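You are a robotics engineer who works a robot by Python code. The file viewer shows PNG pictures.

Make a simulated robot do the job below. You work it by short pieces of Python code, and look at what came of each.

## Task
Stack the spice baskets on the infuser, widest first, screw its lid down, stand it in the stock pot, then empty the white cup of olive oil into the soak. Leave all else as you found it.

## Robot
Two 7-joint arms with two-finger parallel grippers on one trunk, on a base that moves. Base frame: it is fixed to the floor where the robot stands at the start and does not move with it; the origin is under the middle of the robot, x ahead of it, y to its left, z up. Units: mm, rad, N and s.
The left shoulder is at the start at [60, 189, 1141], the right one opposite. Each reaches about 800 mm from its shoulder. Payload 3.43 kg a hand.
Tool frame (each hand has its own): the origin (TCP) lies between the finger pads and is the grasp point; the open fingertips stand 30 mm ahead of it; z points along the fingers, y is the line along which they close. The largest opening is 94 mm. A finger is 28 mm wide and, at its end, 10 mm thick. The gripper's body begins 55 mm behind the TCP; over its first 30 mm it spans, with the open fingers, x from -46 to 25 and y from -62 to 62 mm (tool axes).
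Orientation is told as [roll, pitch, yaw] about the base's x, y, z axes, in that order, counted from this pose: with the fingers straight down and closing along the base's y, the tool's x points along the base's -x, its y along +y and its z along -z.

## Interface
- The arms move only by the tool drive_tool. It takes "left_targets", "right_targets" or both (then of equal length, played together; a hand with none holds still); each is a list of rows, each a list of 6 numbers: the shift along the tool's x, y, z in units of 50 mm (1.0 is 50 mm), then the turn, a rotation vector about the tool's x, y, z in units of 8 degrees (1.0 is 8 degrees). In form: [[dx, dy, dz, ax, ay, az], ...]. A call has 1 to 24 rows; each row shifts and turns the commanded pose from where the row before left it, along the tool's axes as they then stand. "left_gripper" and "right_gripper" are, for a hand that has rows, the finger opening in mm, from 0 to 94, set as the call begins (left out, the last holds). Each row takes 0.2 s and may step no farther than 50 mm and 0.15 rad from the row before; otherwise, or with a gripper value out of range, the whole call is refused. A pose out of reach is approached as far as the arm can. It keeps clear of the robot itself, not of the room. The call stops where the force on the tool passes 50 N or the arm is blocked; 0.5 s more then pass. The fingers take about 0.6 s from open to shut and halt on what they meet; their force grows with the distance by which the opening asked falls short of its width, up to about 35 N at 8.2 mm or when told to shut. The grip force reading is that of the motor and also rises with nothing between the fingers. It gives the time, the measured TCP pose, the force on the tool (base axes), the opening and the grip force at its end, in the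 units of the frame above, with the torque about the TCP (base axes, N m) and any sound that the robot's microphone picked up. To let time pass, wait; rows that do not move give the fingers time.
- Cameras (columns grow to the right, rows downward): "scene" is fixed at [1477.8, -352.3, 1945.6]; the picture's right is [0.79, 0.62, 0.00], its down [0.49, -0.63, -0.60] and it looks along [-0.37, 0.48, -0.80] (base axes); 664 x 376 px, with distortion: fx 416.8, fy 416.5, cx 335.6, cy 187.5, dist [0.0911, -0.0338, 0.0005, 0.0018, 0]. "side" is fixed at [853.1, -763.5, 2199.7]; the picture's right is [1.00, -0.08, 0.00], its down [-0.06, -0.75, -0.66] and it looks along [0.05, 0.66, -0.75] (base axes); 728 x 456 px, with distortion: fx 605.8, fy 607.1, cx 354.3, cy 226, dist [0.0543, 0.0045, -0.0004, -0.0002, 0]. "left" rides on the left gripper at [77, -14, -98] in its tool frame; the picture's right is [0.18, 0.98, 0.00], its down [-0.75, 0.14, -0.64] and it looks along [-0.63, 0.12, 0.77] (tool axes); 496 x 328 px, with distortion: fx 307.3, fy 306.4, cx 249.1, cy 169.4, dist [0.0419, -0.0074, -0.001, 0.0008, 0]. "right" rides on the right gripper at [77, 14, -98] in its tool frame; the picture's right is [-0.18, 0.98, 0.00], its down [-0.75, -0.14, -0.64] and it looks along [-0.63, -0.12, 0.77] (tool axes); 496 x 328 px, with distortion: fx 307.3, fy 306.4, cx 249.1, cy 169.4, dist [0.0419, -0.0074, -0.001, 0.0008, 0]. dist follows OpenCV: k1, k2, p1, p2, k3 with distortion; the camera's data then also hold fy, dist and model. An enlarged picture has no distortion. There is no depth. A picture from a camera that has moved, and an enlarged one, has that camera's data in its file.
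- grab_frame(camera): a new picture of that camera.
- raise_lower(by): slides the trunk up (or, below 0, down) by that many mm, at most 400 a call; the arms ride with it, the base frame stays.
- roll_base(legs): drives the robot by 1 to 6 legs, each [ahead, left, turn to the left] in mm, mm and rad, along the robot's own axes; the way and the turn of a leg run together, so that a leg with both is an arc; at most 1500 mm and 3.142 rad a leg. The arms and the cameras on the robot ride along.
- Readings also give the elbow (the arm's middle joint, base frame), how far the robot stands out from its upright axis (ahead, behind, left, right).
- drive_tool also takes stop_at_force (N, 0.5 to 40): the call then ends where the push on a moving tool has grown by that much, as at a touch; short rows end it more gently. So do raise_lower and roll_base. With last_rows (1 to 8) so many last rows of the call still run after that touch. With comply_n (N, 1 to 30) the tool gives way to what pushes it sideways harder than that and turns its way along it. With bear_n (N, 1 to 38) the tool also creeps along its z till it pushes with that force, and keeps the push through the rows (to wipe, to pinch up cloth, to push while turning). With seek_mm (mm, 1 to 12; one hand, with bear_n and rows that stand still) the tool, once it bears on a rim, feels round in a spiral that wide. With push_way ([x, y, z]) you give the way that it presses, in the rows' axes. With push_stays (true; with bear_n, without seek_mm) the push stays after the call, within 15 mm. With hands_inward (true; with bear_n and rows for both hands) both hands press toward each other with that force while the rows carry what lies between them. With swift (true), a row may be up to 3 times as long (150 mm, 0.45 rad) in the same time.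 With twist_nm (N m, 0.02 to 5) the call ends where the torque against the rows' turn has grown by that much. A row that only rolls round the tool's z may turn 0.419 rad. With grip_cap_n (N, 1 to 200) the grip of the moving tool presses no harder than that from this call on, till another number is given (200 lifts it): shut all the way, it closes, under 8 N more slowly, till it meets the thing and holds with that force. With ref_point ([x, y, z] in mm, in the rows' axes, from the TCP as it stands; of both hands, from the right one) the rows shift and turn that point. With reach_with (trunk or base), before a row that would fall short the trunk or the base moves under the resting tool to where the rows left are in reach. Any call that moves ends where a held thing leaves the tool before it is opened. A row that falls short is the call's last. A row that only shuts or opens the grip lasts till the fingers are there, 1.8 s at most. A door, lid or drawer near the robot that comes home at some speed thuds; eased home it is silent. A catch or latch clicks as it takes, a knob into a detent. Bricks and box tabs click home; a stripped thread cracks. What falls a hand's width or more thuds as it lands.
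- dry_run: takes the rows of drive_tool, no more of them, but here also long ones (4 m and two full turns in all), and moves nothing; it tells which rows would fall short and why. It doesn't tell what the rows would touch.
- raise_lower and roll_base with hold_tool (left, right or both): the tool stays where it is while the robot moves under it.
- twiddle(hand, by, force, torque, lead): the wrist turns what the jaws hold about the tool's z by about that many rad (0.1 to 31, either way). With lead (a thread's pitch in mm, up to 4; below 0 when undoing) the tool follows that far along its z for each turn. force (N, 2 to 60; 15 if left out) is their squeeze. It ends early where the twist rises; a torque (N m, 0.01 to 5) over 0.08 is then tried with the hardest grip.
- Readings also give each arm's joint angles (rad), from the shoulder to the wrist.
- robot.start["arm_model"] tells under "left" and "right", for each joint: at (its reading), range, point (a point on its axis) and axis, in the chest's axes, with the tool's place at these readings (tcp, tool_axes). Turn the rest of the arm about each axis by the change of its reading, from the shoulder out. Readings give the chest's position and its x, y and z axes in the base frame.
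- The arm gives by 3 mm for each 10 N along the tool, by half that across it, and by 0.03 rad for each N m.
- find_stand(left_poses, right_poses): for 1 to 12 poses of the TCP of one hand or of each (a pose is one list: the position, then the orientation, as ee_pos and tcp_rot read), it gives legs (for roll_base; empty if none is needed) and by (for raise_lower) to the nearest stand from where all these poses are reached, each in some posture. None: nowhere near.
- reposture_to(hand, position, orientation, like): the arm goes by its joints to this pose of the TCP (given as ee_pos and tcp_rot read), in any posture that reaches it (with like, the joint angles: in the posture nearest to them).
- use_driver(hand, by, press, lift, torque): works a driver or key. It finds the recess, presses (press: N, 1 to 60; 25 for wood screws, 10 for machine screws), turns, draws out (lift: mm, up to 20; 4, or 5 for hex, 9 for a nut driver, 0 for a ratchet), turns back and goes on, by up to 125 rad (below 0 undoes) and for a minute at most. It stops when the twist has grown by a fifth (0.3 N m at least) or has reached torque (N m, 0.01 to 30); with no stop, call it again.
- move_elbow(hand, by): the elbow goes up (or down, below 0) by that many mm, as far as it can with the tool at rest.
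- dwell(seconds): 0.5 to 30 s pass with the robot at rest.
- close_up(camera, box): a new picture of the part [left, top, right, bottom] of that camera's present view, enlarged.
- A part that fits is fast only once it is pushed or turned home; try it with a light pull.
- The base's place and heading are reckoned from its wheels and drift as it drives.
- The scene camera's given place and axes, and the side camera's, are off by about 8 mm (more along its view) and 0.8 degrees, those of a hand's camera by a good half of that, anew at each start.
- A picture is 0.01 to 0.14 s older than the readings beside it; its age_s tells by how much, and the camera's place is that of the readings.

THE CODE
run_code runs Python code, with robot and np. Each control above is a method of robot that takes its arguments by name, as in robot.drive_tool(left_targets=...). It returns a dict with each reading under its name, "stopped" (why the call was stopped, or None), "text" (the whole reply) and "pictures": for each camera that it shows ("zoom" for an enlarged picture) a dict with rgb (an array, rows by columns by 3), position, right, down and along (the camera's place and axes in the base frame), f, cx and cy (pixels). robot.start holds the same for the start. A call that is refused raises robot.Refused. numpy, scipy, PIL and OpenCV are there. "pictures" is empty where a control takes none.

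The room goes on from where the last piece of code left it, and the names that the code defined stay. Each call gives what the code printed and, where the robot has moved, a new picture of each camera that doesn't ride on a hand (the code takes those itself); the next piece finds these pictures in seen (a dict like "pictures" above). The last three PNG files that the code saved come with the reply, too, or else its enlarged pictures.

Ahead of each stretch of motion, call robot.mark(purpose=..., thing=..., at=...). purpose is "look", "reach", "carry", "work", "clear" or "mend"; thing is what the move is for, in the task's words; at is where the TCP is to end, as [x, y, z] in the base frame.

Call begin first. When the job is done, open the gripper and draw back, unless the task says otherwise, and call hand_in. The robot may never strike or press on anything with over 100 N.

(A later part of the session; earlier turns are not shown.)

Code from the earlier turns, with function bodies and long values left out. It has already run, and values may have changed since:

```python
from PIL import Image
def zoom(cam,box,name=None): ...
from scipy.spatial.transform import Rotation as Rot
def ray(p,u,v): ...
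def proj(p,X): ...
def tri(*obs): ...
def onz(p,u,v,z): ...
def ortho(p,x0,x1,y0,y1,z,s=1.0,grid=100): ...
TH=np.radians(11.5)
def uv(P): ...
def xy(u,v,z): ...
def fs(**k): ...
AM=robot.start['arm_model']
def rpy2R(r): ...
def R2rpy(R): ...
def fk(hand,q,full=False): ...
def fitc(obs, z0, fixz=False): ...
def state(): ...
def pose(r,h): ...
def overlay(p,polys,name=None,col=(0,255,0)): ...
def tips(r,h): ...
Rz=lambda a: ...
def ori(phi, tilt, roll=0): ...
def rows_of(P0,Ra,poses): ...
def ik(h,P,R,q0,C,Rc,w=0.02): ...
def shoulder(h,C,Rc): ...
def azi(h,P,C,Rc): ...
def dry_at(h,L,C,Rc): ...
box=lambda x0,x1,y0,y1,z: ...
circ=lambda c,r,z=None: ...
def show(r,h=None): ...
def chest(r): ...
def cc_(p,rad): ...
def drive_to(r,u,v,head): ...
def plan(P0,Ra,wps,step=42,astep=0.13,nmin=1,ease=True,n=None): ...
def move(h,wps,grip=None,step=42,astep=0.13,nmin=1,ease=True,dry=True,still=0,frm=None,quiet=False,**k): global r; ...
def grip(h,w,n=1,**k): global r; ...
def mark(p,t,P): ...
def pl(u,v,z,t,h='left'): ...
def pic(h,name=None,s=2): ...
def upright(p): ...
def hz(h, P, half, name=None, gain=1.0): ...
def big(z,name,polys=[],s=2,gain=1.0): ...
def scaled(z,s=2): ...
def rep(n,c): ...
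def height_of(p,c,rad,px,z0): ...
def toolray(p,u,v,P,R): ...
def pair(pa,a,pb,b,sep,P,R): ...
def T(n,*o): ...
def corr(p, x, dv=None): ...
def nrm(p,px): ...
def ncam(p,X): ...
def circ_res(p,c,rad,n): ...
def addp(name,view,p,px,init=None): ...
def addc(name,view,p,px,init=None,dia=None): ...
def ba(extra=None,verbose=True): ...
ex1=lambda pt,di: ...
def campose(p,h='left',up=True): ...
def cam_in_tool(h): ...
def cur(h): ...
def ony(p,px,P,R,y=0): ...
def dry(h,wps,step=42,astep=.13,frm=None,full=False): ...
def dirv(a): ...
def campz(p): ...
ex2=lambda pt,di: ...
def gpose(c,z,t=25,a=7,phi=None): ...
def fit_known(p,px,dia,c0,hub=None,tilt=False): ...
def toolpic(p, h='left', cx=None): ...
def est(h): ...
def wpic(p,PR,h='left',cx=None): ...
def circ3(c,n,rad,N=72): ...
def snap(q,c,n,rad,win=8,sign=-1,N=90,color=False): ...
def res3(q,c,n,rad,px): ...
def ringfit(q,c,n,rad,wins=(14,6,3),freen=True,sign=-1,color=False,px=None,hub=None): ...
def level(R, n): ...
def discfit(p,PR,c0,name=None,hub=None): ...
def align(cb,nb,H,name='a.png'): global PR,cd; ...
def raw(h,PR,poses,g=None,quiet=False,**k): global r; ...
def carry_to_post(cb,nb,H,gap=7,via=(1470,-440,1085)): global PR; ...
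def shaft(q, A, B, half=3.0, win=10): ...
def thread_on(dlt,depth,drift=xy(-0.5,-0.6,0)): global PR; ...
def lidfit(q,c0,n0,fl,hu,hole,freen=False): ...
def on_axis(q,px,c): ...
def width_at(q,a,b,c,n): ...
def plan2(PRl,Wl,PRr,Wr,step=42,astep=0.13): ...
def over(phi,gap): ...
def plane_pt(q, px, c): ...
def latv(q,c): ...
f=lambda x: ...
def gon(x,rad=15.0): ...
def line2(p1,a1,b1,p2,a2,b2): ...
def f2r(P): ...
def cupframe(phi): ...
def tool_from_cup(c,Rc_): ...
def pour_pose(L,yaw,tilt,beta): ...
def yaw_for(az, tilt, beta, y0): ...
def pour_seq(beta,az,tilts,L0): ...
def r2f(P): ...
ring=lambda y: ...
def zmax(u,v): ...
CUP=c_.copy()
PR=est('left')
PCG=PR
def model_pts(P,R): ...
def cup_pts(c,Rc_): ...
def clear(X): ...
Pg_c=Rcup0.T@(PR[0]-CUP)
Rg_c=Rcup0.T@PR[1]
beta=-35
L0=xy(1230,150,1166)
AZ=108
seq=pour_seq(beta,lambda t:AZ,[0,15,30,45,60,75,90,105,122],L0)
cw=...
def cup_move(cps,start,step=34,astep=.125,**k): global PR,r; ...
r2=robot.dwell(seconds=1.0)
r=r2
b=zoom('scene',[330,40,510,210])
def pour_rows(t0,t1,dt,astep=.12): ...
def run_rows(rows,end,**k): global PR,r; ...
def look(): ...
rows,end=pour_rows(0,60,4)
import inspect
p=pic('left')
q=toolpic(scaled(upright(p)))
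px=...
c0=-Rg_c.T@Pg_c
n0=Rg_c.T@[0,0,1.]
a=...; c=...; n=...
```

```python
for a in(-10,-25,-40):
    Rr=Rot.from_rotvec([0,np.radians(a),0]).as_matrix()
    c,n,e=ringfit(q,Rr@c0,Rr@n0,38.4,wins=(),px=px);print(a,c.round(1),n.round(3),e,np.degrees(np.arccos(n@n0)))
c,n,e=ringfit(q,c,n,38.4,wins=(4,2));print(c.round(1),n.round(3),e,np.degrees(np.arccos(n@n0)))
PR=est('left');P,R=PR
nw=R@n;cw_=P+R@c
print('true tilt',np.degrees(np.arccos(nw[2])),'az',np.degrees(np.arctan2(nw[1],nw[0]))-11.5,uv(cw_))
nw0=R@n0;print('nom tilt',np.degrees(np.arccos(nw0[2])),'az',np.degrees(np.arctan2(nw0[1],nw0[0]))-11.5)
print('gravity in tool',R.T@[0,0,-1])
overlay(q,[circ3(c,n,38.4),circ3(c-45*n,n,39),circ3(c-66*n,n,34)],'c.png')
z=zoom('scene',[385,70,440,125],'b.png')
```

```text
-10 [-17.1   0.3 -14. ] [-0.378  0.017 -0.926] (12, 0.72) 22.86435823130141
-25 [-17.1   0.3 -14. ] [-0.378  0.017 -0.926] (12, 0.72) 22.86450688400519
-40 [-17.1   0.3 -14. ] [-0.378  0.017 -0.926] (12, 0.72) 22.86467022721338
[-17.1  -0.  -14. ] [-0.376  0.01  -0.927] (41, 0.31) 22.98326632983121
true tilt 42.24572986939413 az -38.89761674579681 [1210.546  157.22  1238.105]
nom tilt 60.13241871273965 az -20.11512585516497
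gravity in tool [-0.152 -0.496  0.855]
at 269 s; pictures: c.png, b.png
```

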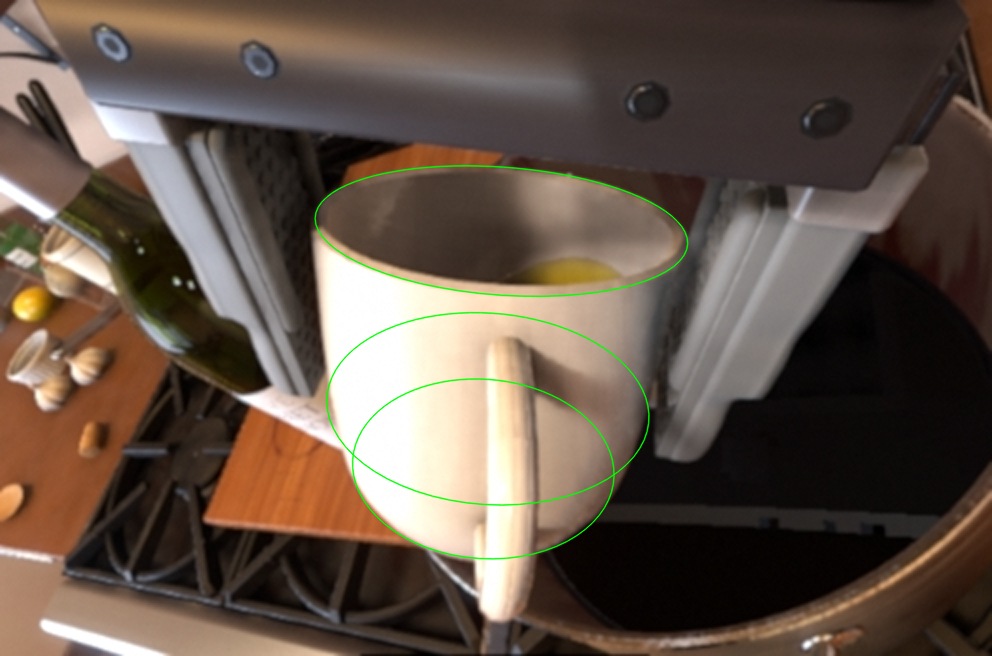

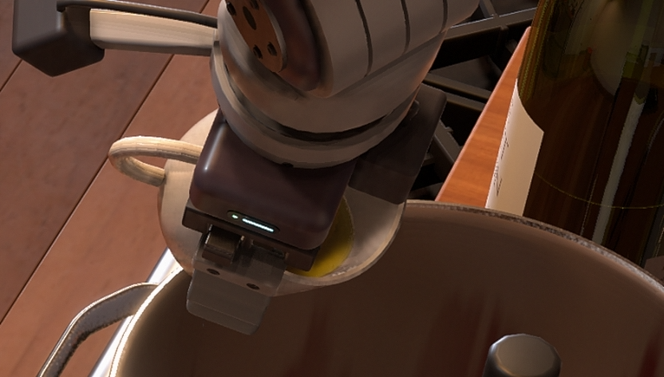

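```python
Pg_c0,Rg_c0=Pg_c.copy(),Rg_c.copy()
def setgrip(c,n):
    global Pg_c,Rg_c
    z=n/np.linalg.norm(n);x=np.cross([0,1.,0],z);x/=np.linalg.norm(x);y=np.cross(z,x)
    Rg_c=np.array([x,y,z]);Pg_c=-Rg_c@c
setgrip(c,n);cT,nT=c.copy(),n.copy()
def cup_state(PR):
    P,R=PR;Rc_=R@Rg_c.T;c_=P-Rc_@Pg_c;g=Rc_.T@[0,0,-1.]
    t=np.degrees(np.arccos(-g[2]));b=np.degrees(np.arctan2(g[1],g[0]));nw=Rc_[:,2]
    az=np.degrees(np.arctan2(nw[1],nw[0])-TH);L=c_+Rc_@(38.2*np.array([np.cos(np.radians(b)),np.sin(np.radians(b)),0]))
    return t,b,az,L,c_,Rc_
def cup_from(t,b,az,L):
    # az: azimuth toward which the mouth tips
    return pour_pose(L,az-b,t,b)
st=cup_state(PR);print(st[:3],uv(st[3]),'check',np.abs(cup_from(*st[:4])[1]-st[5]).max())
# oil edge depth
d=ray(q,575,258) if len(inspect.signature(ray).parameters)==3 else ray(q,(575,258))
print(d)
C,Rc=chest(r);q0=np.array(r['left_joint angles']);print(q0,np.array(AM['left']['range']).round(2).tolist())
def path(b1,az1,L1,t1=112,N=15):
    t0,b0,az0,L0_=st[:4];out=[]
    for t in np.linspace(t0,t1,N):
        s=np.clip((t-t0)/25,0,1);s=s*(2-s);s2=(t-t0)/(t1-t0);s3=s2*(2-s2)
        out.append((t,b0+(b1-b0)*s,az0+(az1-az0)*s3,L0_+(L1-L0_)*s3))
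    return out
def test(pa,verbose=True):
    qq=q0.copy()
    for a in pa:
        c_,Rc_=cup_from(*a);P,R=tool_from_cup(c_,Rc_);qq,ep,er=ik('left',P,R,qq,C,Rc)
        _,_,pts,_=fk('left',qq,True);W=C+pts@Rc.T
        if verbose: print(np.round(a[:3]),qq.round(2),round(ep),round(er),'elb',uv(W[3]).round(),'wr',uv(W[5]).round(),clear(np.vstack([model_pts(P,R),cup_pts(c_,Rc_)])))
for az1 in(-80,-55,-30):
    print(az1);test(path(-70,az1,xy(1235,150,1190),N=8))
```

```text
(np.float64(42.24572986939413), np.float64(-46.621171619454), np.float64(-38.8976167457968)) [1232.554  139.463 1212.423] check 4.440892098500626e-16
(array([  82.05 ,  -15.884, -101.543]), array([-0.713, -0.006,  0.701]))
[ 1.806  0.065  0.276  2.47   1.998 -0.604 -2.475] [[-2.25, 2.25], [-0.31, 2.71], [-0.45, 1.66], [0.03, 2.57], [-2.86, 2.86], [-2.01, 0.96], [-3.0, 3.0]]
-80
[ 42. -47. -39.] [ 1.8   0.06  0.27  2.47  2.   -0.61 -2.48] 0 0 elb [1114.   14. 1648.] wr [1225.   62. 1404.] [ 55.  73. 351. 213. 159.]
[ 52. -62. -50.] [ 1.63  0.06  0.46  2.41  1.75 -0.81 -2.04] 0 0 elb [1141.    5. 1630.] wr [1230.   26. 1373.] [ 57.  67. 336. 191. 153.]
[ 62. -69. -59.] [ 1.52  0.1   0.6   2.36  1.6  -1.   -1.81] 0 0 elb [1170.   -6. 1608.] wr [1224.    0. 1341.] [ 62.  62. 321. 150. 150.]
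[ 72. -70. -67.] [ 1.43  0.17  0.69  2.34  1.52 -1.16 -1.72] 0 0 elb [1195.  -17. 1585.] wr [1215.  -17. 1313.] [ 67.  59. 312. 110. 144.]
[ 82. -70. -72.] [ 1.37  0.26  0.78  2.29  1.48 -1.34 -1.65] 0 0 elb [1221.  -30. 1556.] wr [1204.  -29. 1284.] [ 73.  60. 306.  74. 143.]
[ 92. -70. -77.] [ 1.31  0.37  0.86  2.22  1.5  -1.5  -1.6 ] 0 0 elb [1243.  -42. 1520.] wr [1194.  -38. 1252.] [ 66.  62. 302.  50. 145.]
[102. -70. -79.] [ 1.28  0.49  0.92  2.13  1.55 -1.66 -1.57] 0 0 elb [1261.  -52. 1482.] wr [1188.  -43. 1220.] [ 51.  66. 290.  50. 151.]
[112. -70. -80.] [ 1.27  0.62  0.96  2.03  1.62 -1.82 -1.56] 0 0 elb [1274.  -56. 1445.] wr [1185.  -45. 1188.] [ 34.  70. 278.  42. 158.]
-55
[ 42. -47. -39.] [ 1.8   0.06  0.27  2.47  2.   -0.61 -2.48] 0 0 elb [1114.   14. 1648.] wr [1225.   62. 1404.] [ 55.  73. 351. 213. 159.]
[ 52. -62. -43.] [ 1.62  0.12  0.41  2.39  1.88 -0.84 -2.05] 0 0 elb [1151.    5. 1629.] wr [1243.   26. 1373.] [ 56.  71. 332. 194. 160.]
[ 62. -69. -47.] [ 1.51  0.22  0.48  2.32  1.85 -1.03 -1.86] 0 0 elb [1188.   -6. 1605.] wr [1255.    1. 1341.] [ 59.  70. 312. 164. 161.]
[ 72. -70. -50.] [ 1.43  0.32  0.52  2.26  1.85 -1.17 -1.82] 0 0 elb [1218.  -17. 1582.] wr [1263.  -15. 1313.] [ 61.  71. 294. 135. 158.]
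[ 82. -70. -52.] [ 1.38  0.43  0.55  2.2   1.87 -1.31 -1.81] 0 0 elb [1244.  -28. 1555.] wr [1268.  -29. 1284.] [ 65.  69. 265. 105. 156.]
[ 92. -70. -54.] [ 1.33  0.55  0.57  2.13  1.89 -1.45 -1.81] 0 0 elb [1266.  -39. 1525.] wr [1270.  -39. 1252.] [ 69.  67. 238.  79. 158.]
[102. -70. -55.] [ 1.31  0.67  0.59  2.06  1.92 -1.59 -1.81] 0 0 elb [1285.  -46. 1492.] wr [1272.  -46. 1220.] [ 51.  66. 213.  66. 161.]
[112. -70. -55.] [ 1.3   0.79  0.59  1.99  1.94 -1.73 -1.82] 0 0 elb [1300.  -50. 1459.] wr [1272.  -47. 1188.] [ 35.  65. 191.  64. 166.]
-30
[ 42. -47. -39.] [ 1.8   0.06  0.27  2.47  2.   -0.61 -2.48] 0 0 elb [1114.   14. 1648.] wr [1225.   62. 1404.] [ 55.  73. 351. 213. 159.]
[ 52. -62. -37.] [ 1.62  0.17  0.36  2.36  2.   -0.87 -2.06] 0 0 elb [1160.    7. 1627.] wr [1257.   28. 1373.] [ 55.  76. 329. 189. 168.]
[ 62. -69. -35.] [ 1.52  0.31  0.39  2.25  2.07 -1.08 -1.91] 0 0 elb [1203.   -1. 1601.] wr [1285.    9. 1341.] [ 56.  77. 306. 167. 174.]
[ 72. -70. -33.] [ 1.48  0.44  0.39  2.16  2.13 -1.24 -1.92] 0 0 elb [1234.   -6. 1575.] wr [1308.   -0. 1313.] [ 57.  74. 269. 158. 174.]
[ 82. -70. -32.] [ 1.45  0.57  0.39  2.07  2.18 -1.39 -1.95] 0 0 elb [1261.  -10. 1548.] wr [1327.   -6. 1284.] [ 61.  70. 228. 153. 174.]
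[ 92. -70. -31.] [ 1.44  0.69  0.38  1.98  2.2  -1.54 -1.98] 0 0 elb [1283.  -13. 1519.] wr [1341.  -10. 1252.] [ 66.  68. 190. 148. 175.]
[102. -70. -30.] [ 1.43  0.81  0.38  1.9   2.21 -1.68 -2.02] 0 0 elb [1301.  -14. 1488.] wr [1350.  -13. 1220.] [ 56.  66. 159. 143. 177.]
[112. -70. -30.] [ 1.43  0.92  0.37  1.84  2.21 -1.82 -2.05] 0 0 elb [1314.  -14. 1458.] wr [1352.  -13. 1188.] [ 42.  65. 138. 138. 179.]
at 269 s; pictures: none, as the robot has not moved
```

```python
def pose_at(t,b1=-71,az1=-36,L1=xy(1233,150,1186),t1=114):
    t0,b0,az0,L0_=st[:4]
    s=np.clip((t-t0)/25,0,1);s=s*(2-s);s2=(t-t0)/(t1-t0);s3=s2*(2-s2)
    return tool_from_cup(*cup_from(t,b0+(b1-b0)*s,az0+(az1-az0)*s3,L0_+(L1-L0_)*s3))
ts=np.r_[st[0]+0.8,np.linspace(st[0]+2.4,76,16)]
ps=[pose_at(t) for t in ts];rows=rows_of(*pose_at(st[0]),ps)
print(np.abs(np.array(rows)).max(0).round(2))
mark('work','empty the white cup of olive oil into the soak',pose_at(114)[0])
run_rows(rows,ps[-1])
look();p=pic('left');q=toolpic(scaled(upright(p)))
c,n,e=ringfit(q,cT,nT,38.4,wins=(10,5,2));print(c.round(1),n.round(3),e,np.degrees(np.arccos(n@nT)))
overlay(q,[circ3(c,n,38.4)],'c.png')
```

```text
[0.01 0.01 0.02 0.35 0.17 0.34]
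t 272.7 stopped None
left uv [1204.1  157.3 1229.9] tilt 70.3 F [-0.3, 0.0, -2.2] T [-0.02, -0.06, 0.01] w 81.5 g 32.1 q [ 1.45  0.46  0.43  2.15  2.08 -1.28 -1.88]
  | left joints allow a turn about the tool's z of: [1.047, -5.236]
17 err [ 0.5 -0.1  0.2] [ 0.1 -0.1  0.1]
[-16.7  -0.9 -14.9] [-0.379  0.001 -0.926] (35, 0.24) 0.5670925694233773
at 274 s; pictures: scene, side, a.png, b.png, c.png
```

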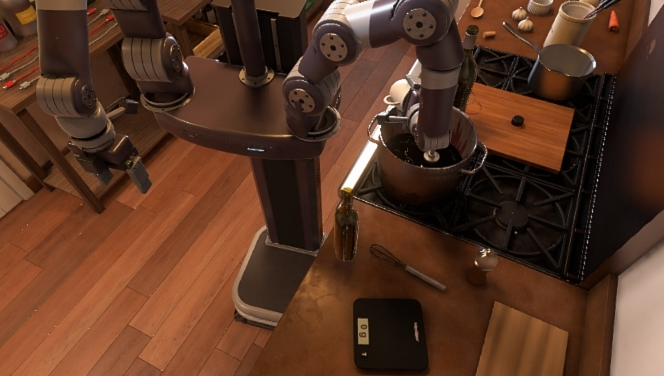

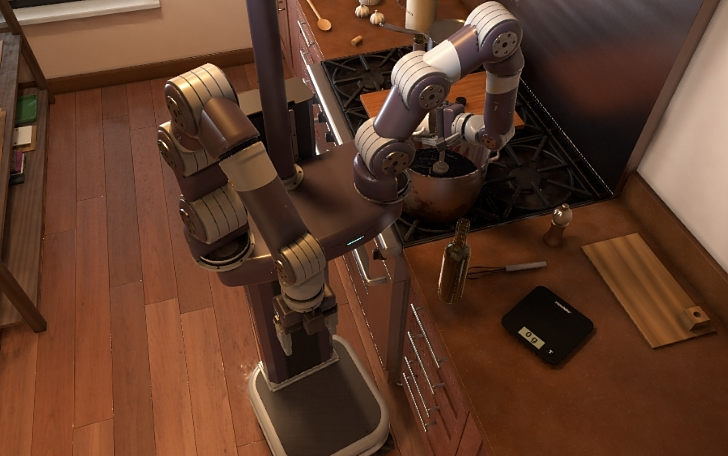

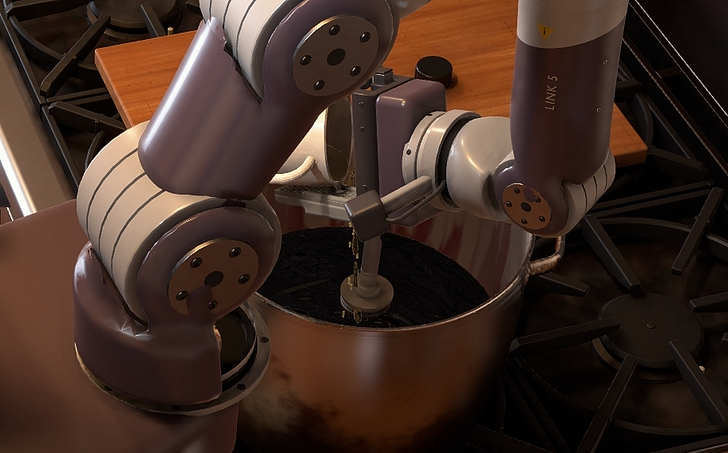

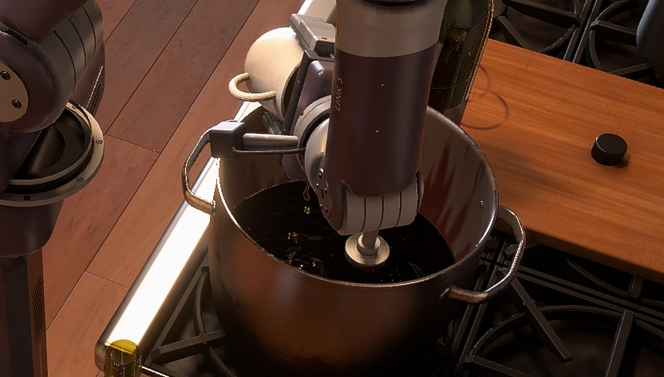

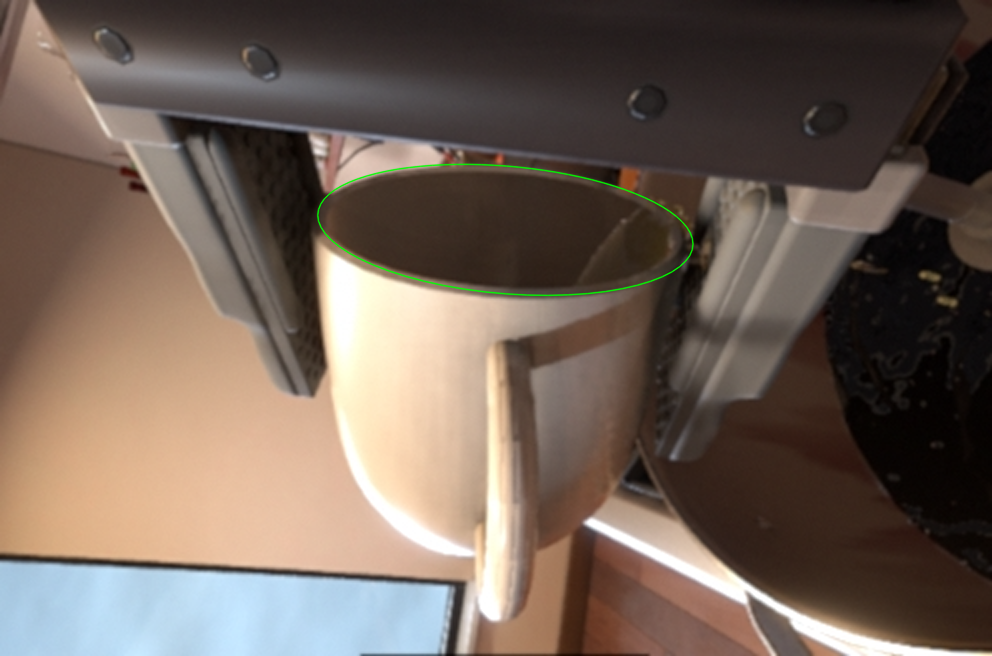

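```python
ts=np.r_[77,np.linspace(78.8,112.5,17),114]
ps=[pose_at(t) for t in ts];rows=rows_of(*pose_at(76),ps)
run_rows(rows,ps[-1])
r=robot.dwell(seconds=3);show(r,'left')
look();p=pic('left');q=toolpic(scaled(upright(p)))
c,n,e=ringfit(q,cT,nT,38.4,wins=(10,5,2));print(c.round(1),n.round(3),e,np.degrees(np.arccos(n@nT)))
big(toolpic(upright(p)),'c.png',[],2,1.5)
```

```text
t 281.7 stopped None
left uv [1224.9  142.2 1232.1] tilt 105.8 F [0.3, 0.6, -2.3] T [-0.04, -0.07, 0.02] w 81.1 g 31.8 q [ 1.4   0.9   0.43  1.87  2.15 -1.81 -1.98]
  | left joints allow a turn about the tool's z of: [1.047, -5.236]
19 err [-0.8 -0.4 -0.6] [ 0.1 -0.2 -0. ]
t 285.0 stopped None
left uv [1224.9  142.4 1232.1] tilt 105.8 F [0.4, 0.2, -1.7] T [0.0, 0.0, -0.03] w 81.1 g 32.3 q [ 1.4   0.9   0.43  1.87  2.15 -1.81 -1.98]
[-19.4   0.6 -12.7] [-0.376  0.019 -0.927] (38, 0.32) 0.49831705451545244
at 287 s; pictures: scene, side, a.png, b.png, c.png
```

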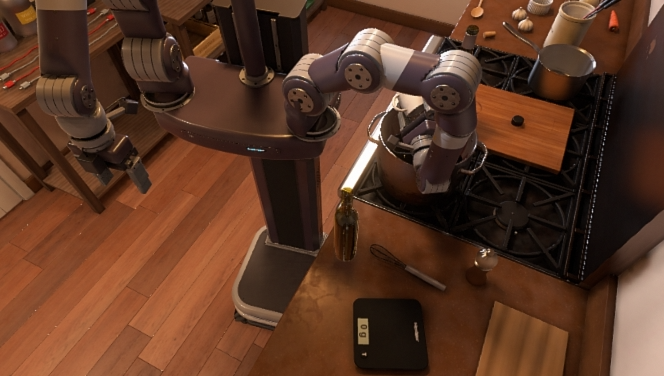

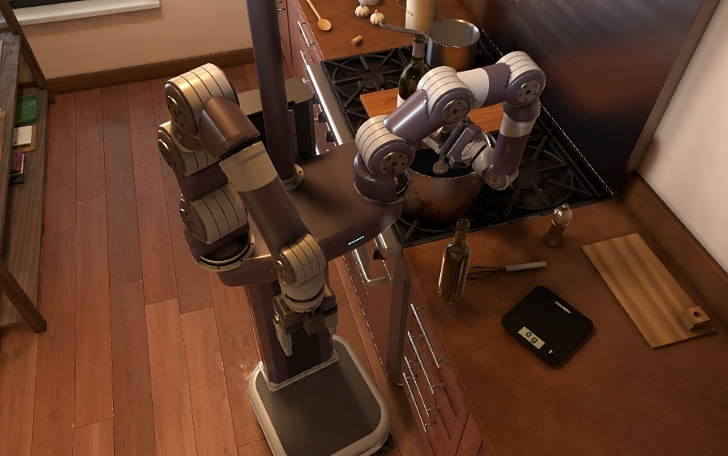

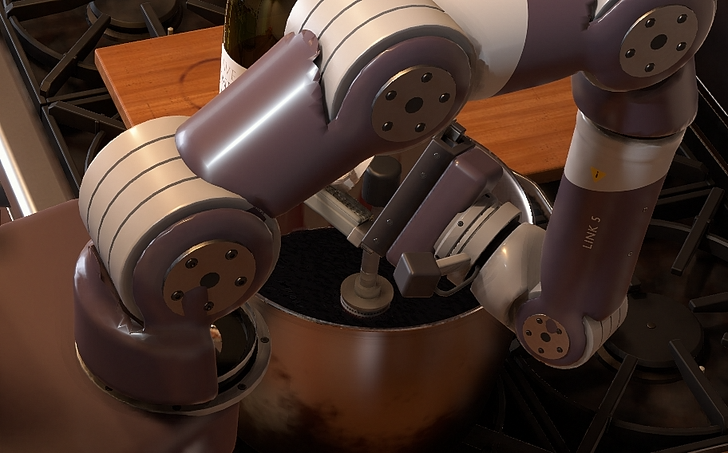

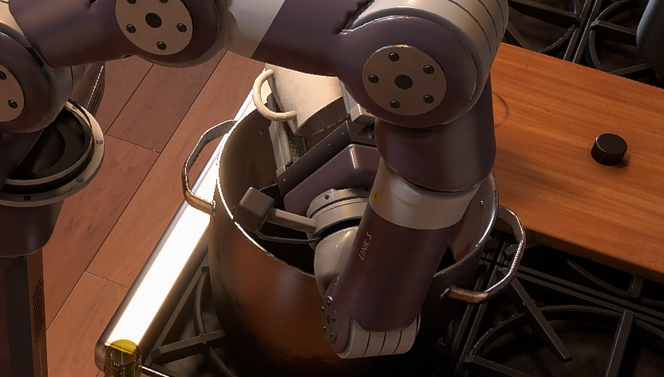

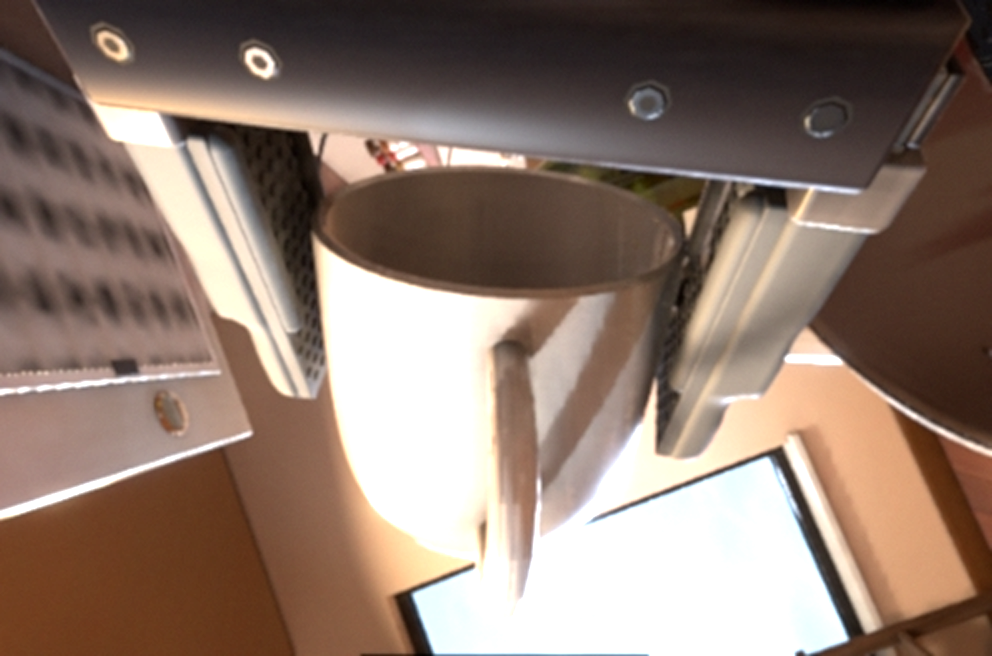

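```python
z=zoom('left',[130,150,270,260]);Image.fromarray(np.clip(z['rgb'][::-1,::-1]*1.8,0,255).astype(np.uint8)).save('a.png')
z=zoom('side',[410,120,470,180]);Image.fromarray(np.clip(z['rgb']*1.6,0,255).astype(np.uint8)).save('b.png')
print([ (uv(a).round(),round(np.degrees(np.arctan2(b[1,0],b[0,0])-TH))) for a,b in cw])
print(uv(CUP),uv(PCG) if np.ndim(PCG[0])==0 else PCG)
C,Rc=chest(r);q0=np.array(r['left_joint angles']);PR=est('left');s1=cup_state(PR);print(s1[:3],uv(s1[3]),uv(s1[4]))
def follow(cps,q0,every=1):
    qq=q0.copy()
    for i,(c_,Rc_) in enumerate(cps):
        P,R=tool_from_cup(c_,Rc_);qq,ep,er=ik('left',P,R,qq,C,Rc)
        _,_,pts,_=fk('left',qq,True);W=C+pts@Rc.T;s=cup_state((P,R))
        if i%every==0 or i==len(cps)-1: print(i,uv(c_).round(),'t%.0f b%.0f'%s[:2],qq.round(2),round(ep),round(er),'elb',uv(W[3]).round(),clear(np.vstack([model_pts(P,R),cup_pts(c_,Rc_)])))
    return qq
back=[cup_from(t,-71,-36,xy(1233,150,1186+ (114-t)*0.45)) for t in(100,80,60,40,20)]
way=[(xy(1300,130,1260),cupframe(30)),(xy(1500,80,1230),cupframe(5)),(CUP+xy(-45,35,160)-xy(0,0,0),cupframe(-22)),(CUP+[0,0,55],cupframe(-32)),(CUP,cupframe(-32))]
qe=follow(back+plan(*back[-1],way,60,.2),q0)
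```

```text
[(array([1662.,  -61., 1051.]), -32), (array([1619.,  -27., 1156.]), -16), (array([1500.,   80., 1243.]), 24), (array([1350.,  125., 1250.]), 72), (array([1219.,  113., 1246.]), 108)]
[1664.329  -61.983  995.837] (array([1642.956,  272.492,  971.72 ]), array([[-0.661,  0.351,  0.663],
       [ 0.25 ,  0.936, -0.247],
       [-0.708,  0.003, -0.706]]))
(np.float64(113.83390542553732), np.float64(-71.21194601313245), np.float64(-35.9254859211348)) [1232.266  149.65  1185.439] [1244.766  140.594 1220.382]
0 [1238.  146. 1230.] t100 b-71 [ 1.4   0.74  0.43  1.96  2.14 -1.62 -1.95] 0 0 elb [1292.  -23. 1497.] [ 59.  68. 175. 135. 173.]
1 [1228.  154. 1239.] t80 b-71 [ 1.45  0.49  0.41  2.12  2.1  -1.35 -1.92] 0 0 elb [1247.  -13. 1560.] [ 66.  76. 247. 153. 170.]
2 [1218.  161. 1243.] t60 b-71 [ 1.55  0.25  0.39  2.28  2.03 -1.06 -1.89] 0 0 elb [1187.    1. 1609.] [ 63.  83. 318. 175. 168.]
3 [1209.  167. 1244.] t40 b-71 [ 1.73  0.04  0.38  2.41  1.93 -0.73 -1.9 ] 0 0 elb [1123.   10. 1639.] [ 59.  75. 349. 192. 167.]
4 [1204.  171. 1241.] t20 b-71 [ 2.   -0.12  0.4   2.48  1.82 -0.33 -1.94] 0 0 elb [1075.   10. 1650.] [ 54.  67. 347. 206. 169.]
5 [1223.  162. 1247.] t16 b-70 [ 1.97 -0.07  0.31  2.51  1.92 -0.28 -2.01] 0 0 elb [1075.    8. 1655.] [ 68.  53. 328. 203. 167.]
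6 [1262.  144. 1257.] t8 b-69 [ 1.92  0.04  0.11  2.56  2.18 -0.17 -2.21] 0 0 elb [1082.    9. 1660.] [ 87.  43. 292. 198. 171.]
7 [1313.  126. 1260.] t0 b-1 [ 1.86  0.2  -0.07  2.56  2.83 -0.07 -2.81] 0 0 elb [1103.   15. 1658.] [ 71.  53. 253. 197. 185.]
8 [1366.  113. 1256.] t0 b-1 [ 1.76  0.38 -0.2   2.47  2.85 -0.1  -2.84] 1 1 elb [1138.   19. 1648.] [ 56.  69. 216. 205. 208.]
code111:10: RuntimeWarning: invalid value encountered in arccos
  t=np.degrees(np.arccos(-g[2]));b=np.degrees(np.arctan2(g[1],g[0]));nw=Rc_[:,2]
9 [1420.  101. 1248.] tnan b180 [ 1.68  0.5  -0.21  2.32  2.85 -0.14 -2.87] 2 2 elb [1174.   20. 1631.] [ 50. 106. 182. 222. 235.]
10 [1472.   88. 1237.] t0 b-1 [ 1.62  0.63 -0.22  2.14  2.85 -0.18 -2.92] 3 4 elb [1210.   17. 1610.] [ 75. 157. 153. 246. 263.]
11 [1522.   70. 1223.] tnan b180 [ 1.55  0.75 -0.22  1.97  2.85 -0.22 -2.99] 5 7 elb [1242.   10. 1584.] [114. 194. 129. 273. 302.]
12 [1562.   36. 1205.] tnan b180 [ 1.47  0.86 -0.21  1.83  2.82 -0.23 -2.99] 8 9 elb [1269.   -5. 1559.] [141. 213. 102. 290. 335.]
13 [1595.   -1. 1181.] t0 b-1 [ 1.4   0.97 -0.21  1.71  2.76 -0.21 -2.99] 11 11 elb [1291.  -23. 1530.] [148. 238.  79. 306. 366.]
14 [1626.  -32. 1148.] t0 b-1 [ 1.35  1.1  -0.21  1.59  2.68 -0.17 -2.99] 15 14 elb [1312.  -37. 1494.] [160. 263.  67. 329. 394.]
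15 [1651.  -52. 1103.] tnan b180 [ 1.32  1.26 -0.21  1.44  2.64 -0.14 -2.99] 18 16 elb [1330.  -46. 1448.] [177. 289.  63. 351. 419.]
16 [1664.  -62. 1051.] tnan b180 [ 1.32  1.41 -0.21  1.32  2.57 -0.08 -2.99] 21 17 elb [1341.  -49. 1402.] [190. 301.  52. 364. 432.]
17 [1664.  -62. 1012.] t0 b-1 [ 1.32  1.51 -0.21  1.24  2.56 -0.06 -2.99] 22 16 elb [1345.  -48. 1369.] [190. 301.  37. 361. 432.]
18 [1664.  -62.  996.] t0 b-1 [ 1.32  1.56 -0.21  1.2   2.56 -0.06 -2.99] 22 16 elb [1346.  -47. 1354.] [190. 301.  37. 361. 432.]
at 290 s; pictures: a.png, b.png
```

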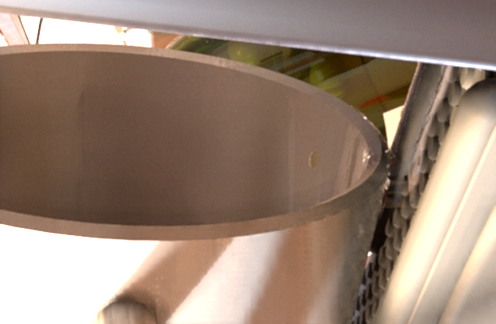

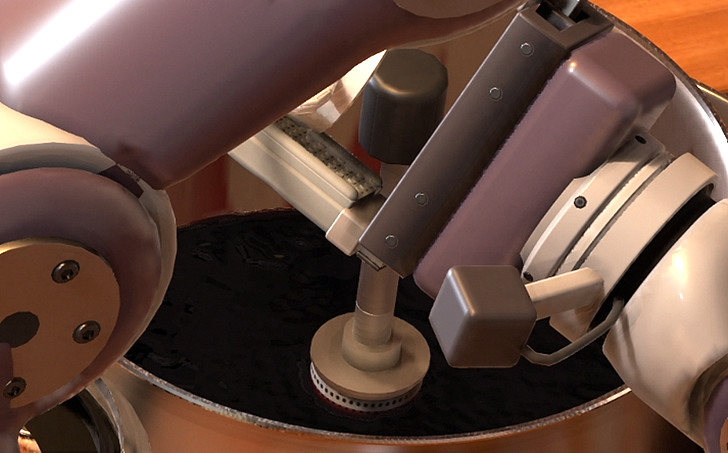

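```python
r=robot.dwell(seconds=4);show(r,'left')
z=zoom('left',[130,150,270,260]);Image.fromarray(np.clip(z['rgb'][::-1,::-1]*1.8,0,255).astype(np.uint8)).save('a.png')
Pe,Re=tool_from_cup(CUP,cupframe(-32))
rng=np.random.default_rng(0);lo,hi=np.array(AM['left']['range']).T;sols=[]
for i in range(60):
    qq,ep,er=ik('left',Pe,Re,rng.uniform(lo,hi),C,Rc,w=0.002)
    if ep<1 and er<.5: sols.append(qq)
sols=np.array(sols);sols=sols[np.argsort(sols[:,2])]
for s_ in sols:
    W=C+fk('left',s_,True)[2]@Rc.T;print(s_.round(2),uv(W[3]).round())
```

```text
t 297.2 stopped None
left uv [1224.9  142.4 1232.1] tilt 105.8 F [0.1, -0.4, -1.5] T [-0.01, -0.06, -0.01] w 81.1 g 32.1 q [ 1.4   0.9   0.43  1.87  2.15 -1.81 -1.98]
[ 1.41  1.87 -0.28  0.47  0.29  0.76 -0.75] [1335.  -20. 1264.]
[ 1.41  1.86 -0.27  0.47  0.29  0.76 -0.75] [1335.  -20. 1265.]
[ 1.41  1.83 -0.22  0.46 -2.85 -0.75  2.39] [1336.  -20. 1267.]
[ 1.41  1.83 -0.22  0.46 -2.85 -0.75  2.39] [1336.  -20. 1267.]
[ 1.41  1.83 -0.22  0.46 -2.85 -0.75  2.39] [1336.  -20. 1267.]
[ 1.41  1.83 -0.22  0.46 -2.85 -0.75  2.39] [1336.  -20. 1267.]
[ 1.41  1.83 -0.22  0.46 -2.85 -0.75  2.39] [1336.  -20. 1267.]
[ 1.41  1.83 -0.21  0.46 -2.85 -0.75  2.39] [1336.  -20. 1267.]
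[ 1.41  1.83 -0.21  0.45  0.29  0.76 -0.75] [1335.  -20. 1266.]
[ 1.41  1.83 -0.21  0.46 -2.85 -0.75  2.39] [1336.  -20. 1267.]
[ 1.41  1.83 -0.21  0.45 -2.85 -0.75  2.39] [1336.  -20. 1267.]
[ 1.41  1.83 -0.21  0.45 -2.85 -0.75  2.39] [1336.  -20. 1267.]
[ 1.41  1.83 -0.21  0.45 -2.85 -0.75  2.39] [1336.  -20. 1267.]
[ 1.41  1.83 -0.21  0.45 -2.85 -0.75  2.39] [1336.  -20. 1267.]
[ 1.41  1.83 -0.2   0.45 -2.85 -0.75  2.39] [1336.  -20. 1267.]
[ 1.41  1.83 -0.2   0.45 -2.85 -0.75  2.39] [1336.  -20. 1267.]
[ 1.41  1.81 -0.15  0.41  0.29  0.76 -0.75] [1335.  -20. 1265.]
[ 1.41  1.8  -0.14  0.4   0.29  0.76 -0.75] [1335.  -20. 1264.]
[ 1.41  1.8  -0.11  0.37  0.28  0.77 -0.75] [1334.  -20. 1262.]
[ 1.41  1.8  -0.11  0.37  0.28  0.77 -0.75] [1334.  -20. 1262.]
[ 1.41  1.79 -0.1   0.36  0.28  0.77 -0.74] [1334.  -20. 1261.]
[ 1.41  1.79 -0.1   0.35  0.28  0.78 -0.74] [1333.  -20. 1260.]
[ 1.41  1.79 -0.09  0.34  0.28  0.78 -0.74] [1333.  -20. 1259.]
[ 1.41  1.79 -0.08  0.33  0.28  0.79 -0.74] [1332.  -20. 1258.]
[ 1.41  1.79 -0.08  0.32  0.28  0.79 -0.74] [1332.  -20. 1258.]
[ 1.41  1.79 -0.08  0.32  0.28  0.79 -0.74] [1332.  -20. 1258.]
[ 1.41  1.79 -0.08  0.32  0.28  0.79 -0.74] [1332.  -20. 1257.]
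[ 1.41  1.8  -0.08  0.31  0.28  0.79 -0.74] [1332.  -20. 1256.]
at 298 s; pictures: scene, side, a.png
```

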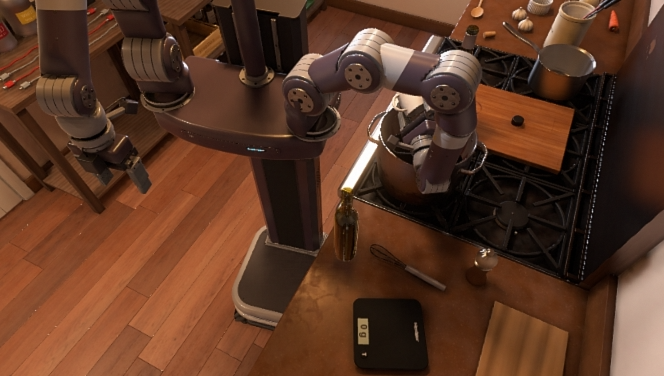

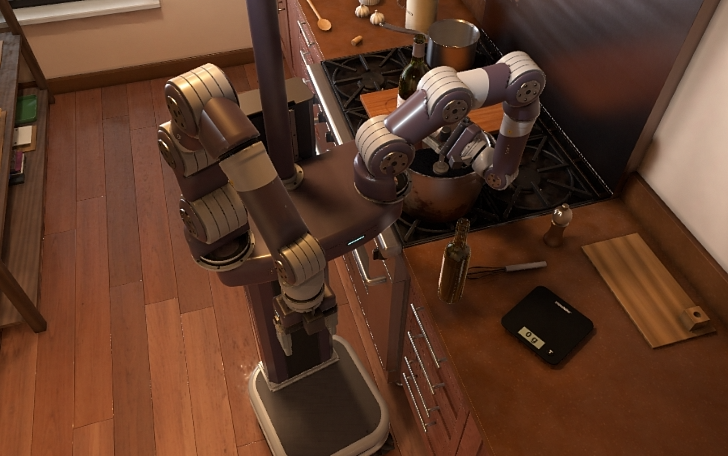

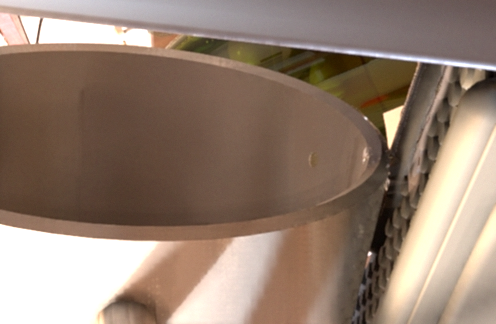

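```python
def tl(phi,tilt):
    return cupframe(phi)@Rot.from_rotvec([0,-np.radians(tilt-45),0]).as_matrix()@Rg_c0
print(np.degrees(np.arccos(-tl(0,30)[2,2])))
def followT(ps,q0,every=1,C_=None,w=0.02):
    qq=q0.copy();C_=C if C_ is None else C_
    for i,(P,R) in enumerate(ps):
        qq,ep,er=ik('left',P,R,qq,C_,Rc,w)
        _,_,pts,_=fk('left',qq,True);W=C_+pts@Rc.T;s=cup_state((P,R))
        if i%every==0 or i==len(ps)-1: print(i,uv(P).round(),'t%.0f b%.0f'%s[:2],qq.round(2),round(ep),round(er),'elb',uv(W[3]).round(),clear(np.vstack([model_pts(P,R),cup_pts(*s[4:])])))
    return qq
P0_=pose_at(114)
W1=tool_from_cup(*cup_from(75,-78,-45,xy(1238,145,1205)))
wps=[W1,(xy(1330,115,1245),tl(66,45)),(xy(1490,70,1220),tl(24,45)),(xy(1612,-15,1140),tl(-12,36)),tool_from_cup(CUP+[0,0,50],cupframe(-32))]
ps=plan(*P0_,wps,38,.125);print(len(ps),uv(C+fk('left',q0,True)[2][1]@Rc.T))
qe=followT(ps+[tool_from_cup(CUP+[0,0,d],cupframe(-32)) for d in(25,0,-8)],q0)
sub=ps[1::2]+[ps[-1]]+[tool_from_cup(CUP+[0,0,d],cupframe(-32)) for d in(25,0,-8)]
print(robot.dry_run(left_targets=rows_of(*P0_,sub))['text'])
```

```text
30.055908746994948
34 [1025.345  -24.255 1350.025]
0 [1224.  144. 1233.] t111 b-71 [ 1.39  0.88  0.44  1.88  2.14 -1.77 -1.96] 0 0 elb [1310.  -25. 1457.] [ 39.  63. 148. 132. 175.]
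1 [1219.  148. 1234.] t106 b-72 [ 1.39  0.81  0.44  1.93  2.12 -1.7  -1.92] 0 0 elb [1302.  -25. 1475.] [ 47.  65. 163. 128. 173.]
2 [1215.  152. 1235.] t99 b-73 [ 1.39  0.73  0.45  2.    2.1  -1.6  -1.88] 0 0 elb [1291.  -26. 1497.] [ 59.  68. 182. 122. 169.]
3 [1212.  155. 1237.] t92 b-74 [ 1.39  0.64  0.45  2.06  2.07 -1.51 -1.84] 0 0 elb [1277.  -25. 1519.] [ 69.  70. 204. 120. 167.]
4 [1211.  157. 1238.] t85 b-75 [ 1.39  0.55  0.46  2.12  2.03 -1.42 -1.79] 0 0 elb [1262.  -24. 1540.] [ 69.  73. 229. 121. 164.]
5 [1210.  158. 1239.] t79 b-77 [ 1.4   0.47  0.46  2.18  1.99 -1.33 -1.75] 0 0 elb [1244.  -23. 1560.] [ 70.  76. 255. 127. 163.]
6 [1210.  158. 1240.] t72 b-80 [ 1.41  0.39  0.46  2.22  1.96 -1.26 -1.69] 0 0 elb [1228.  -21. 1576.] [ 72.  75. 277. 135. 162.]
7 [1213.  157. 1240.] t66 b-83 [ 1.42  0.33  0.46  2.24  1.95 -1.2  -1.63] 0 0 elb [1214.  -20. 1588.] [ 78.  68. 294. 146. 163.]
8 [1217.  156. 1241.] t60 b-87 [ 1.43  0.27  0.45  2.26  1.94 -1.14 -1.57] 0 0 elb [1200.  -18. 1598.] [ 85.  62. 304. 155. 163.]
9 [1224.  153. 1242.] t54 b-92 [ 1.43  0.22  0.45  2.27  1.93 -1.08 -1.51] 0 0 elb [1187.  -18. 1607.] [ 90.  57. 310. 154. 164.]
10 [1233.  150. 1242.] t49 b-97 [ 1.44  0.18  0.45  2.28  1.92 -1.02 -1.44] 0 0 elb [1174.  -18. 1615.] [ 93.  56. 307. 153. 165.]
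11 [1243.  146. 1243.] t43 b-102 [ 1.44  0.14  0.45  2.28  1.9  -0.97 -1.36] 0 0 elb [1164.  -18. 1620.] [ 94.  54. 303. 149. 166.]
12 [1254.  141. 1244.] t38 b-109 [ 1.44  0.1   0.46  2.27  1.88 -0.92 -1.28] 0 0 elb [1154.  -18. 1624.] [ 95.  49. 297. 145. 169.]
13 [1267.  137. 1244.] t33 b-118 [ 1.44  0.06  0.47  2.26  1.85 -0.86 -1.18] 0 0 elb [1146.  -18. 1627.] [ 94.  46. 290. 143. 173.]
14 [1281.  132. 1244.] t28 b-129 [ 1.44  0.03  0.49  2.25  1.81 -0.81 -1.07] 0 0 elb [1140.  -19. 1629.] [ 88.  49. 279. 142. 178.]
15 [1296.  126. 1245.] t25 b-142 [ 1.44  0.    0.52  2.23  1.75 -0.77 -0.95] 0 0 elb [1136.  -20. 1628.] [ 84.  56. 267. 143. 185.]
16 [1311.  121. 1245.] t23 b-159 [ 1.43 -0.03  0.57  2.2   1.69 -0.73 -0.81] 0 0 elb [1132.  -20. 1627.] [ 83.  56. 256. 146. 192.]
17 [1327.  116. 1245.] t23 b-177 [ 1.42 -0.06  0.63  2.16  1.6  -0.7  -0.65] 0 0 elb [1130.  -21. 1624.] [ 75.  61. 247. 152. 201.]
18 [1345.  111. 1244.] t23 b179 [ 1.43 -0.07  0.66  2.13  1.49 -0.65 -0.62] 0 0 elb [1130.  -20. 1621.] [ 67.  72. 233. 155. 204.]
19 [1369.  104. 1242.] t23 b179 [ 1.44 -0.06  0.68  2.08  1.38 -0.59 -0.63] 0 0 elb [1137.  -19. 1617.] [ 61.  81. 215. 161. 212.]
20 [1397.   97. 1238.] t23 b179 [ 1.45 -0.03  0.7   2.01  1.26 -0.53 -0.64] 0 0 elb [1147.  -17. 1611.] [ 60.  96. 197. 171. 226.]
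21 [1428.   89. 1233.] t23 b179 [ 1.47  0.01  0.73  1.92  1.14 -0.47 -0.64] 0 0 elb [1160.  -14. 1602.] [ 70. 120. 179. 185. 247.]
22 [1458.   80. 1227.] t23 b179 [ 1.48  0.06  0.76  1.81  1.01 -0.39 -0.63] 0 0 elb [1174.  -11. 1592.] [ 85. 151. 164. 201. 273.]
23 [1486.   71. 1221.] t23 b179 [ 1.5   0.09  0.81  1.69  0.86 -0.32 -0.59] 0 0 elb [1186.   -8. 1579.] [102. 176. 152. 217. 293.]
24 [1512.   60. 1213.] t22 b180 [ 1.51  0.15  0.82  1.57  0.75 -0.22 -0.6 ] 0 0 elb [1200.   -5. 1567.] [124. 195. 140. 234. 309.]
25 [1538.   45. 1201.] t20 b-179 [ 1.5   0.23  0.84  1.43  0.67 -0.12 -0.61] 0 0 elb [1216.   -4. 1550.] [125. 213. 124. 250. 331.]
26 [1563.   26. 1186.] t18 b-179 [ 1.49  0.29  0.9   1.24  0.63 -0.   -0.65] 0 0 elb [1231.   -5. 1527.] [129. 225. 106. 267. 341.]
27 [1585.    8. 1168.] t16 b-179 [ 1.48  0.39  0.93  1.06  0.64  0.11 -0.74] 0 0 elb [1248.   -6. 1502.] [135. 239.  89. 283. 349.]
28 [1605.   -9. 1149.] t15 b179 [ 1.47  0.52  0.91  0.91  0.66  0.22 -0.84] 0 0 elb [1266.   -6. 1475.] [142. 251.  76. 297. 355.]
29 [1621.  -23. 1126.] t12 b180 [ 1.46  0.69  0.79  0.82  0.57  0.32 -0.83] 0 0 elb [1287.   -8. 1451.] [151. 263.  69. 313. 368.]
30 [1635.  -35. 1095.] t8 b-177 [ 1.44  0.9   0.65  0.71  0.45  0.44 -0.79] 0 0 elb [1309.  -12. 1418.] [163. 276.  62. 330. 389.]
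31 [1647.  -47. 1062.] t4 b-174 [ 1.42  1.13  0.48  0.58  0.36  0.57 -0.77] 0 0 elb [1326.  -16. 1376.] [176. 289.  66. 347. 410.]
32 [1653.  -53. 1037.] t1 b-173 [ 1.41  1.33  0.33  0.47  0.31  0.68 -0.76] 0 0 elb [1335.  -19. 1339.] [186. 298.  53. 358. 426.]
33 [1655.  -56. 1026.] tnan b-50 [ 1.41  1.44  0.24  0.41  0.29  0.74 -0.76] 0 0 elb [1337.  -20. 1320.] [190. 301.  49. 363. 432.]
34 [1655.  -56. 1001.] t0 b-1 [ 1.41  1.57  0.15  0.36  0.29  0.75 -0.75] 0 0 elb [1336.  -20. 1292.] [190. 301.  38. 361. 432.]
35 [1655.  -56.  976.] t0 b-1 [ 1.41  1.79 -0.06  0.31  0.28  0.79 -0.74] 0 0 elb [1332.  -20. 1257.] [190. 301.  37. 361. 432.]
36 [1655.  -56.  968.] t0 b-1 [ 1.41  1.89 -0.2   0.34  0.28  0.8  -0.73] 1 0 elb [1329.  -20. 1247.] [190. 300.  37. 361. 432.]
every row is in reach
at 301 s; pictures: scene, side
```

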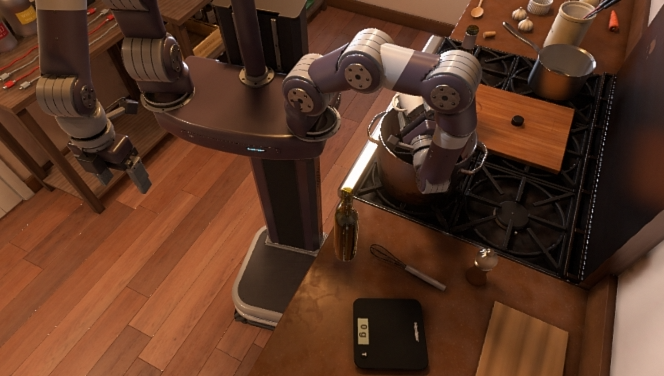

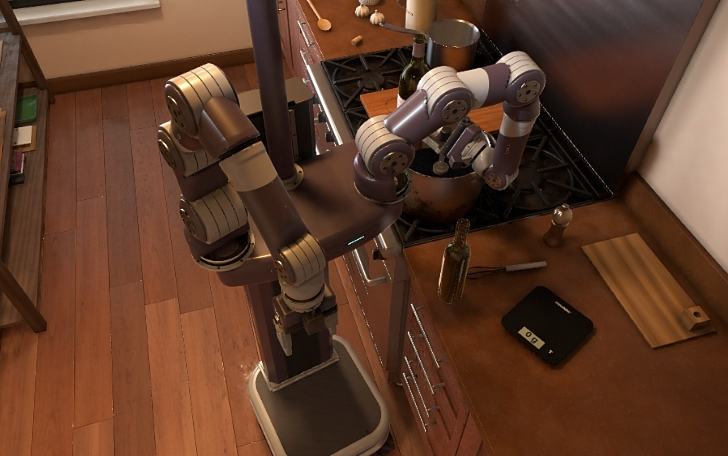

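```python
CUPB=CUP+xy(-6,0,0)-xy(0,0,0)
wps[-1]=tool_from_cup(CUPB+[0,0,45],cupframe(-32))
p1=plan(*P0_,wps[:2],38,.125);p2=plan(*wps[1],wps[2:],38,.125);print(len(p1),len(p2))
mark('work','empty the white cup of olive oil into the soak',wps[1][0])
run_rows(rows_of(*P0_,p1),p1[-1])
s=cup_state(PR);print(s[:3]);p=pic('left');q=toolpic(scaled(upright(p)))
c,n,e=ringfit(q,cT,nT,38.4,wins=(10,5,2));print(c.round(1),n.round(3),e,np.degrees(np.arccos(n@nT)))
overlay(q,[circ3(c,n,38.4)],'a.png')
assert e[1]<.7 and e[0]>25
mark('carry','white cup',wps[-1][0])
run_rows(rows_of(*wps[1],p2),p2[-1])
p=pic('left');q=toolpic(scaled(upright(p)))
c,n,e=ringfit(q,c,n,38.4,wins=(10,5,2));print(c.round(1),n.round(3),e,np.degrees(np.arccos(n@nT)))
overlay(q,[circ3(c,n,38.4)],'c.png')
z=zoom('scene',[470,215,600,320],'b.png')
```

```text
20 17
t 305.3 stopped None
left uv [1328.3  115.1 1246. ] tilt 45.0 F [0.0, 0.2, -2.0] T [-0.01, -0.01, -0.02] w 81.1 g 32.7 q [ 1.43 -0.07  0.61  2.17  1.6  -0.69 -0.64]
  | left joints allow a turn about the tool's z of: [2.618, -3.665]
20 err [-1.  -0.3  1. ] [-0.1  0.  -0.1]
(np.float64(22.911081556617187), np.float64(179.1059006224907), np.float64(-115.19407720016035))
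[-19.7   0.6 -12.6] [-0.374  0.015 -0.927] (80, 0.26) 0.3186632249190097
t 309.7 stopped None
left uv [1650.7  -55.4 1021.6] tilt 22.1 F [-0.2, -0.8, -2.3] T [-0.02, 0.0, 0.03] w 81.1 g 32.2 q [ 1.41  1.36  0.37  0.37  0.3   0.72 -0.76]
  | left joints allow a turn about the tool's z of: [2.269, -3.84]
17 err [ 1.2 -0.5 -0. ] [ 0.2 -0.1  0.1]
[-19.5   0.5 -12.7] [-0.38   0.018 -0.925] (55, 0.29) 0.5406588550464456
at 311 s; pictures: scene, side, a.png, c.png, b.png
```

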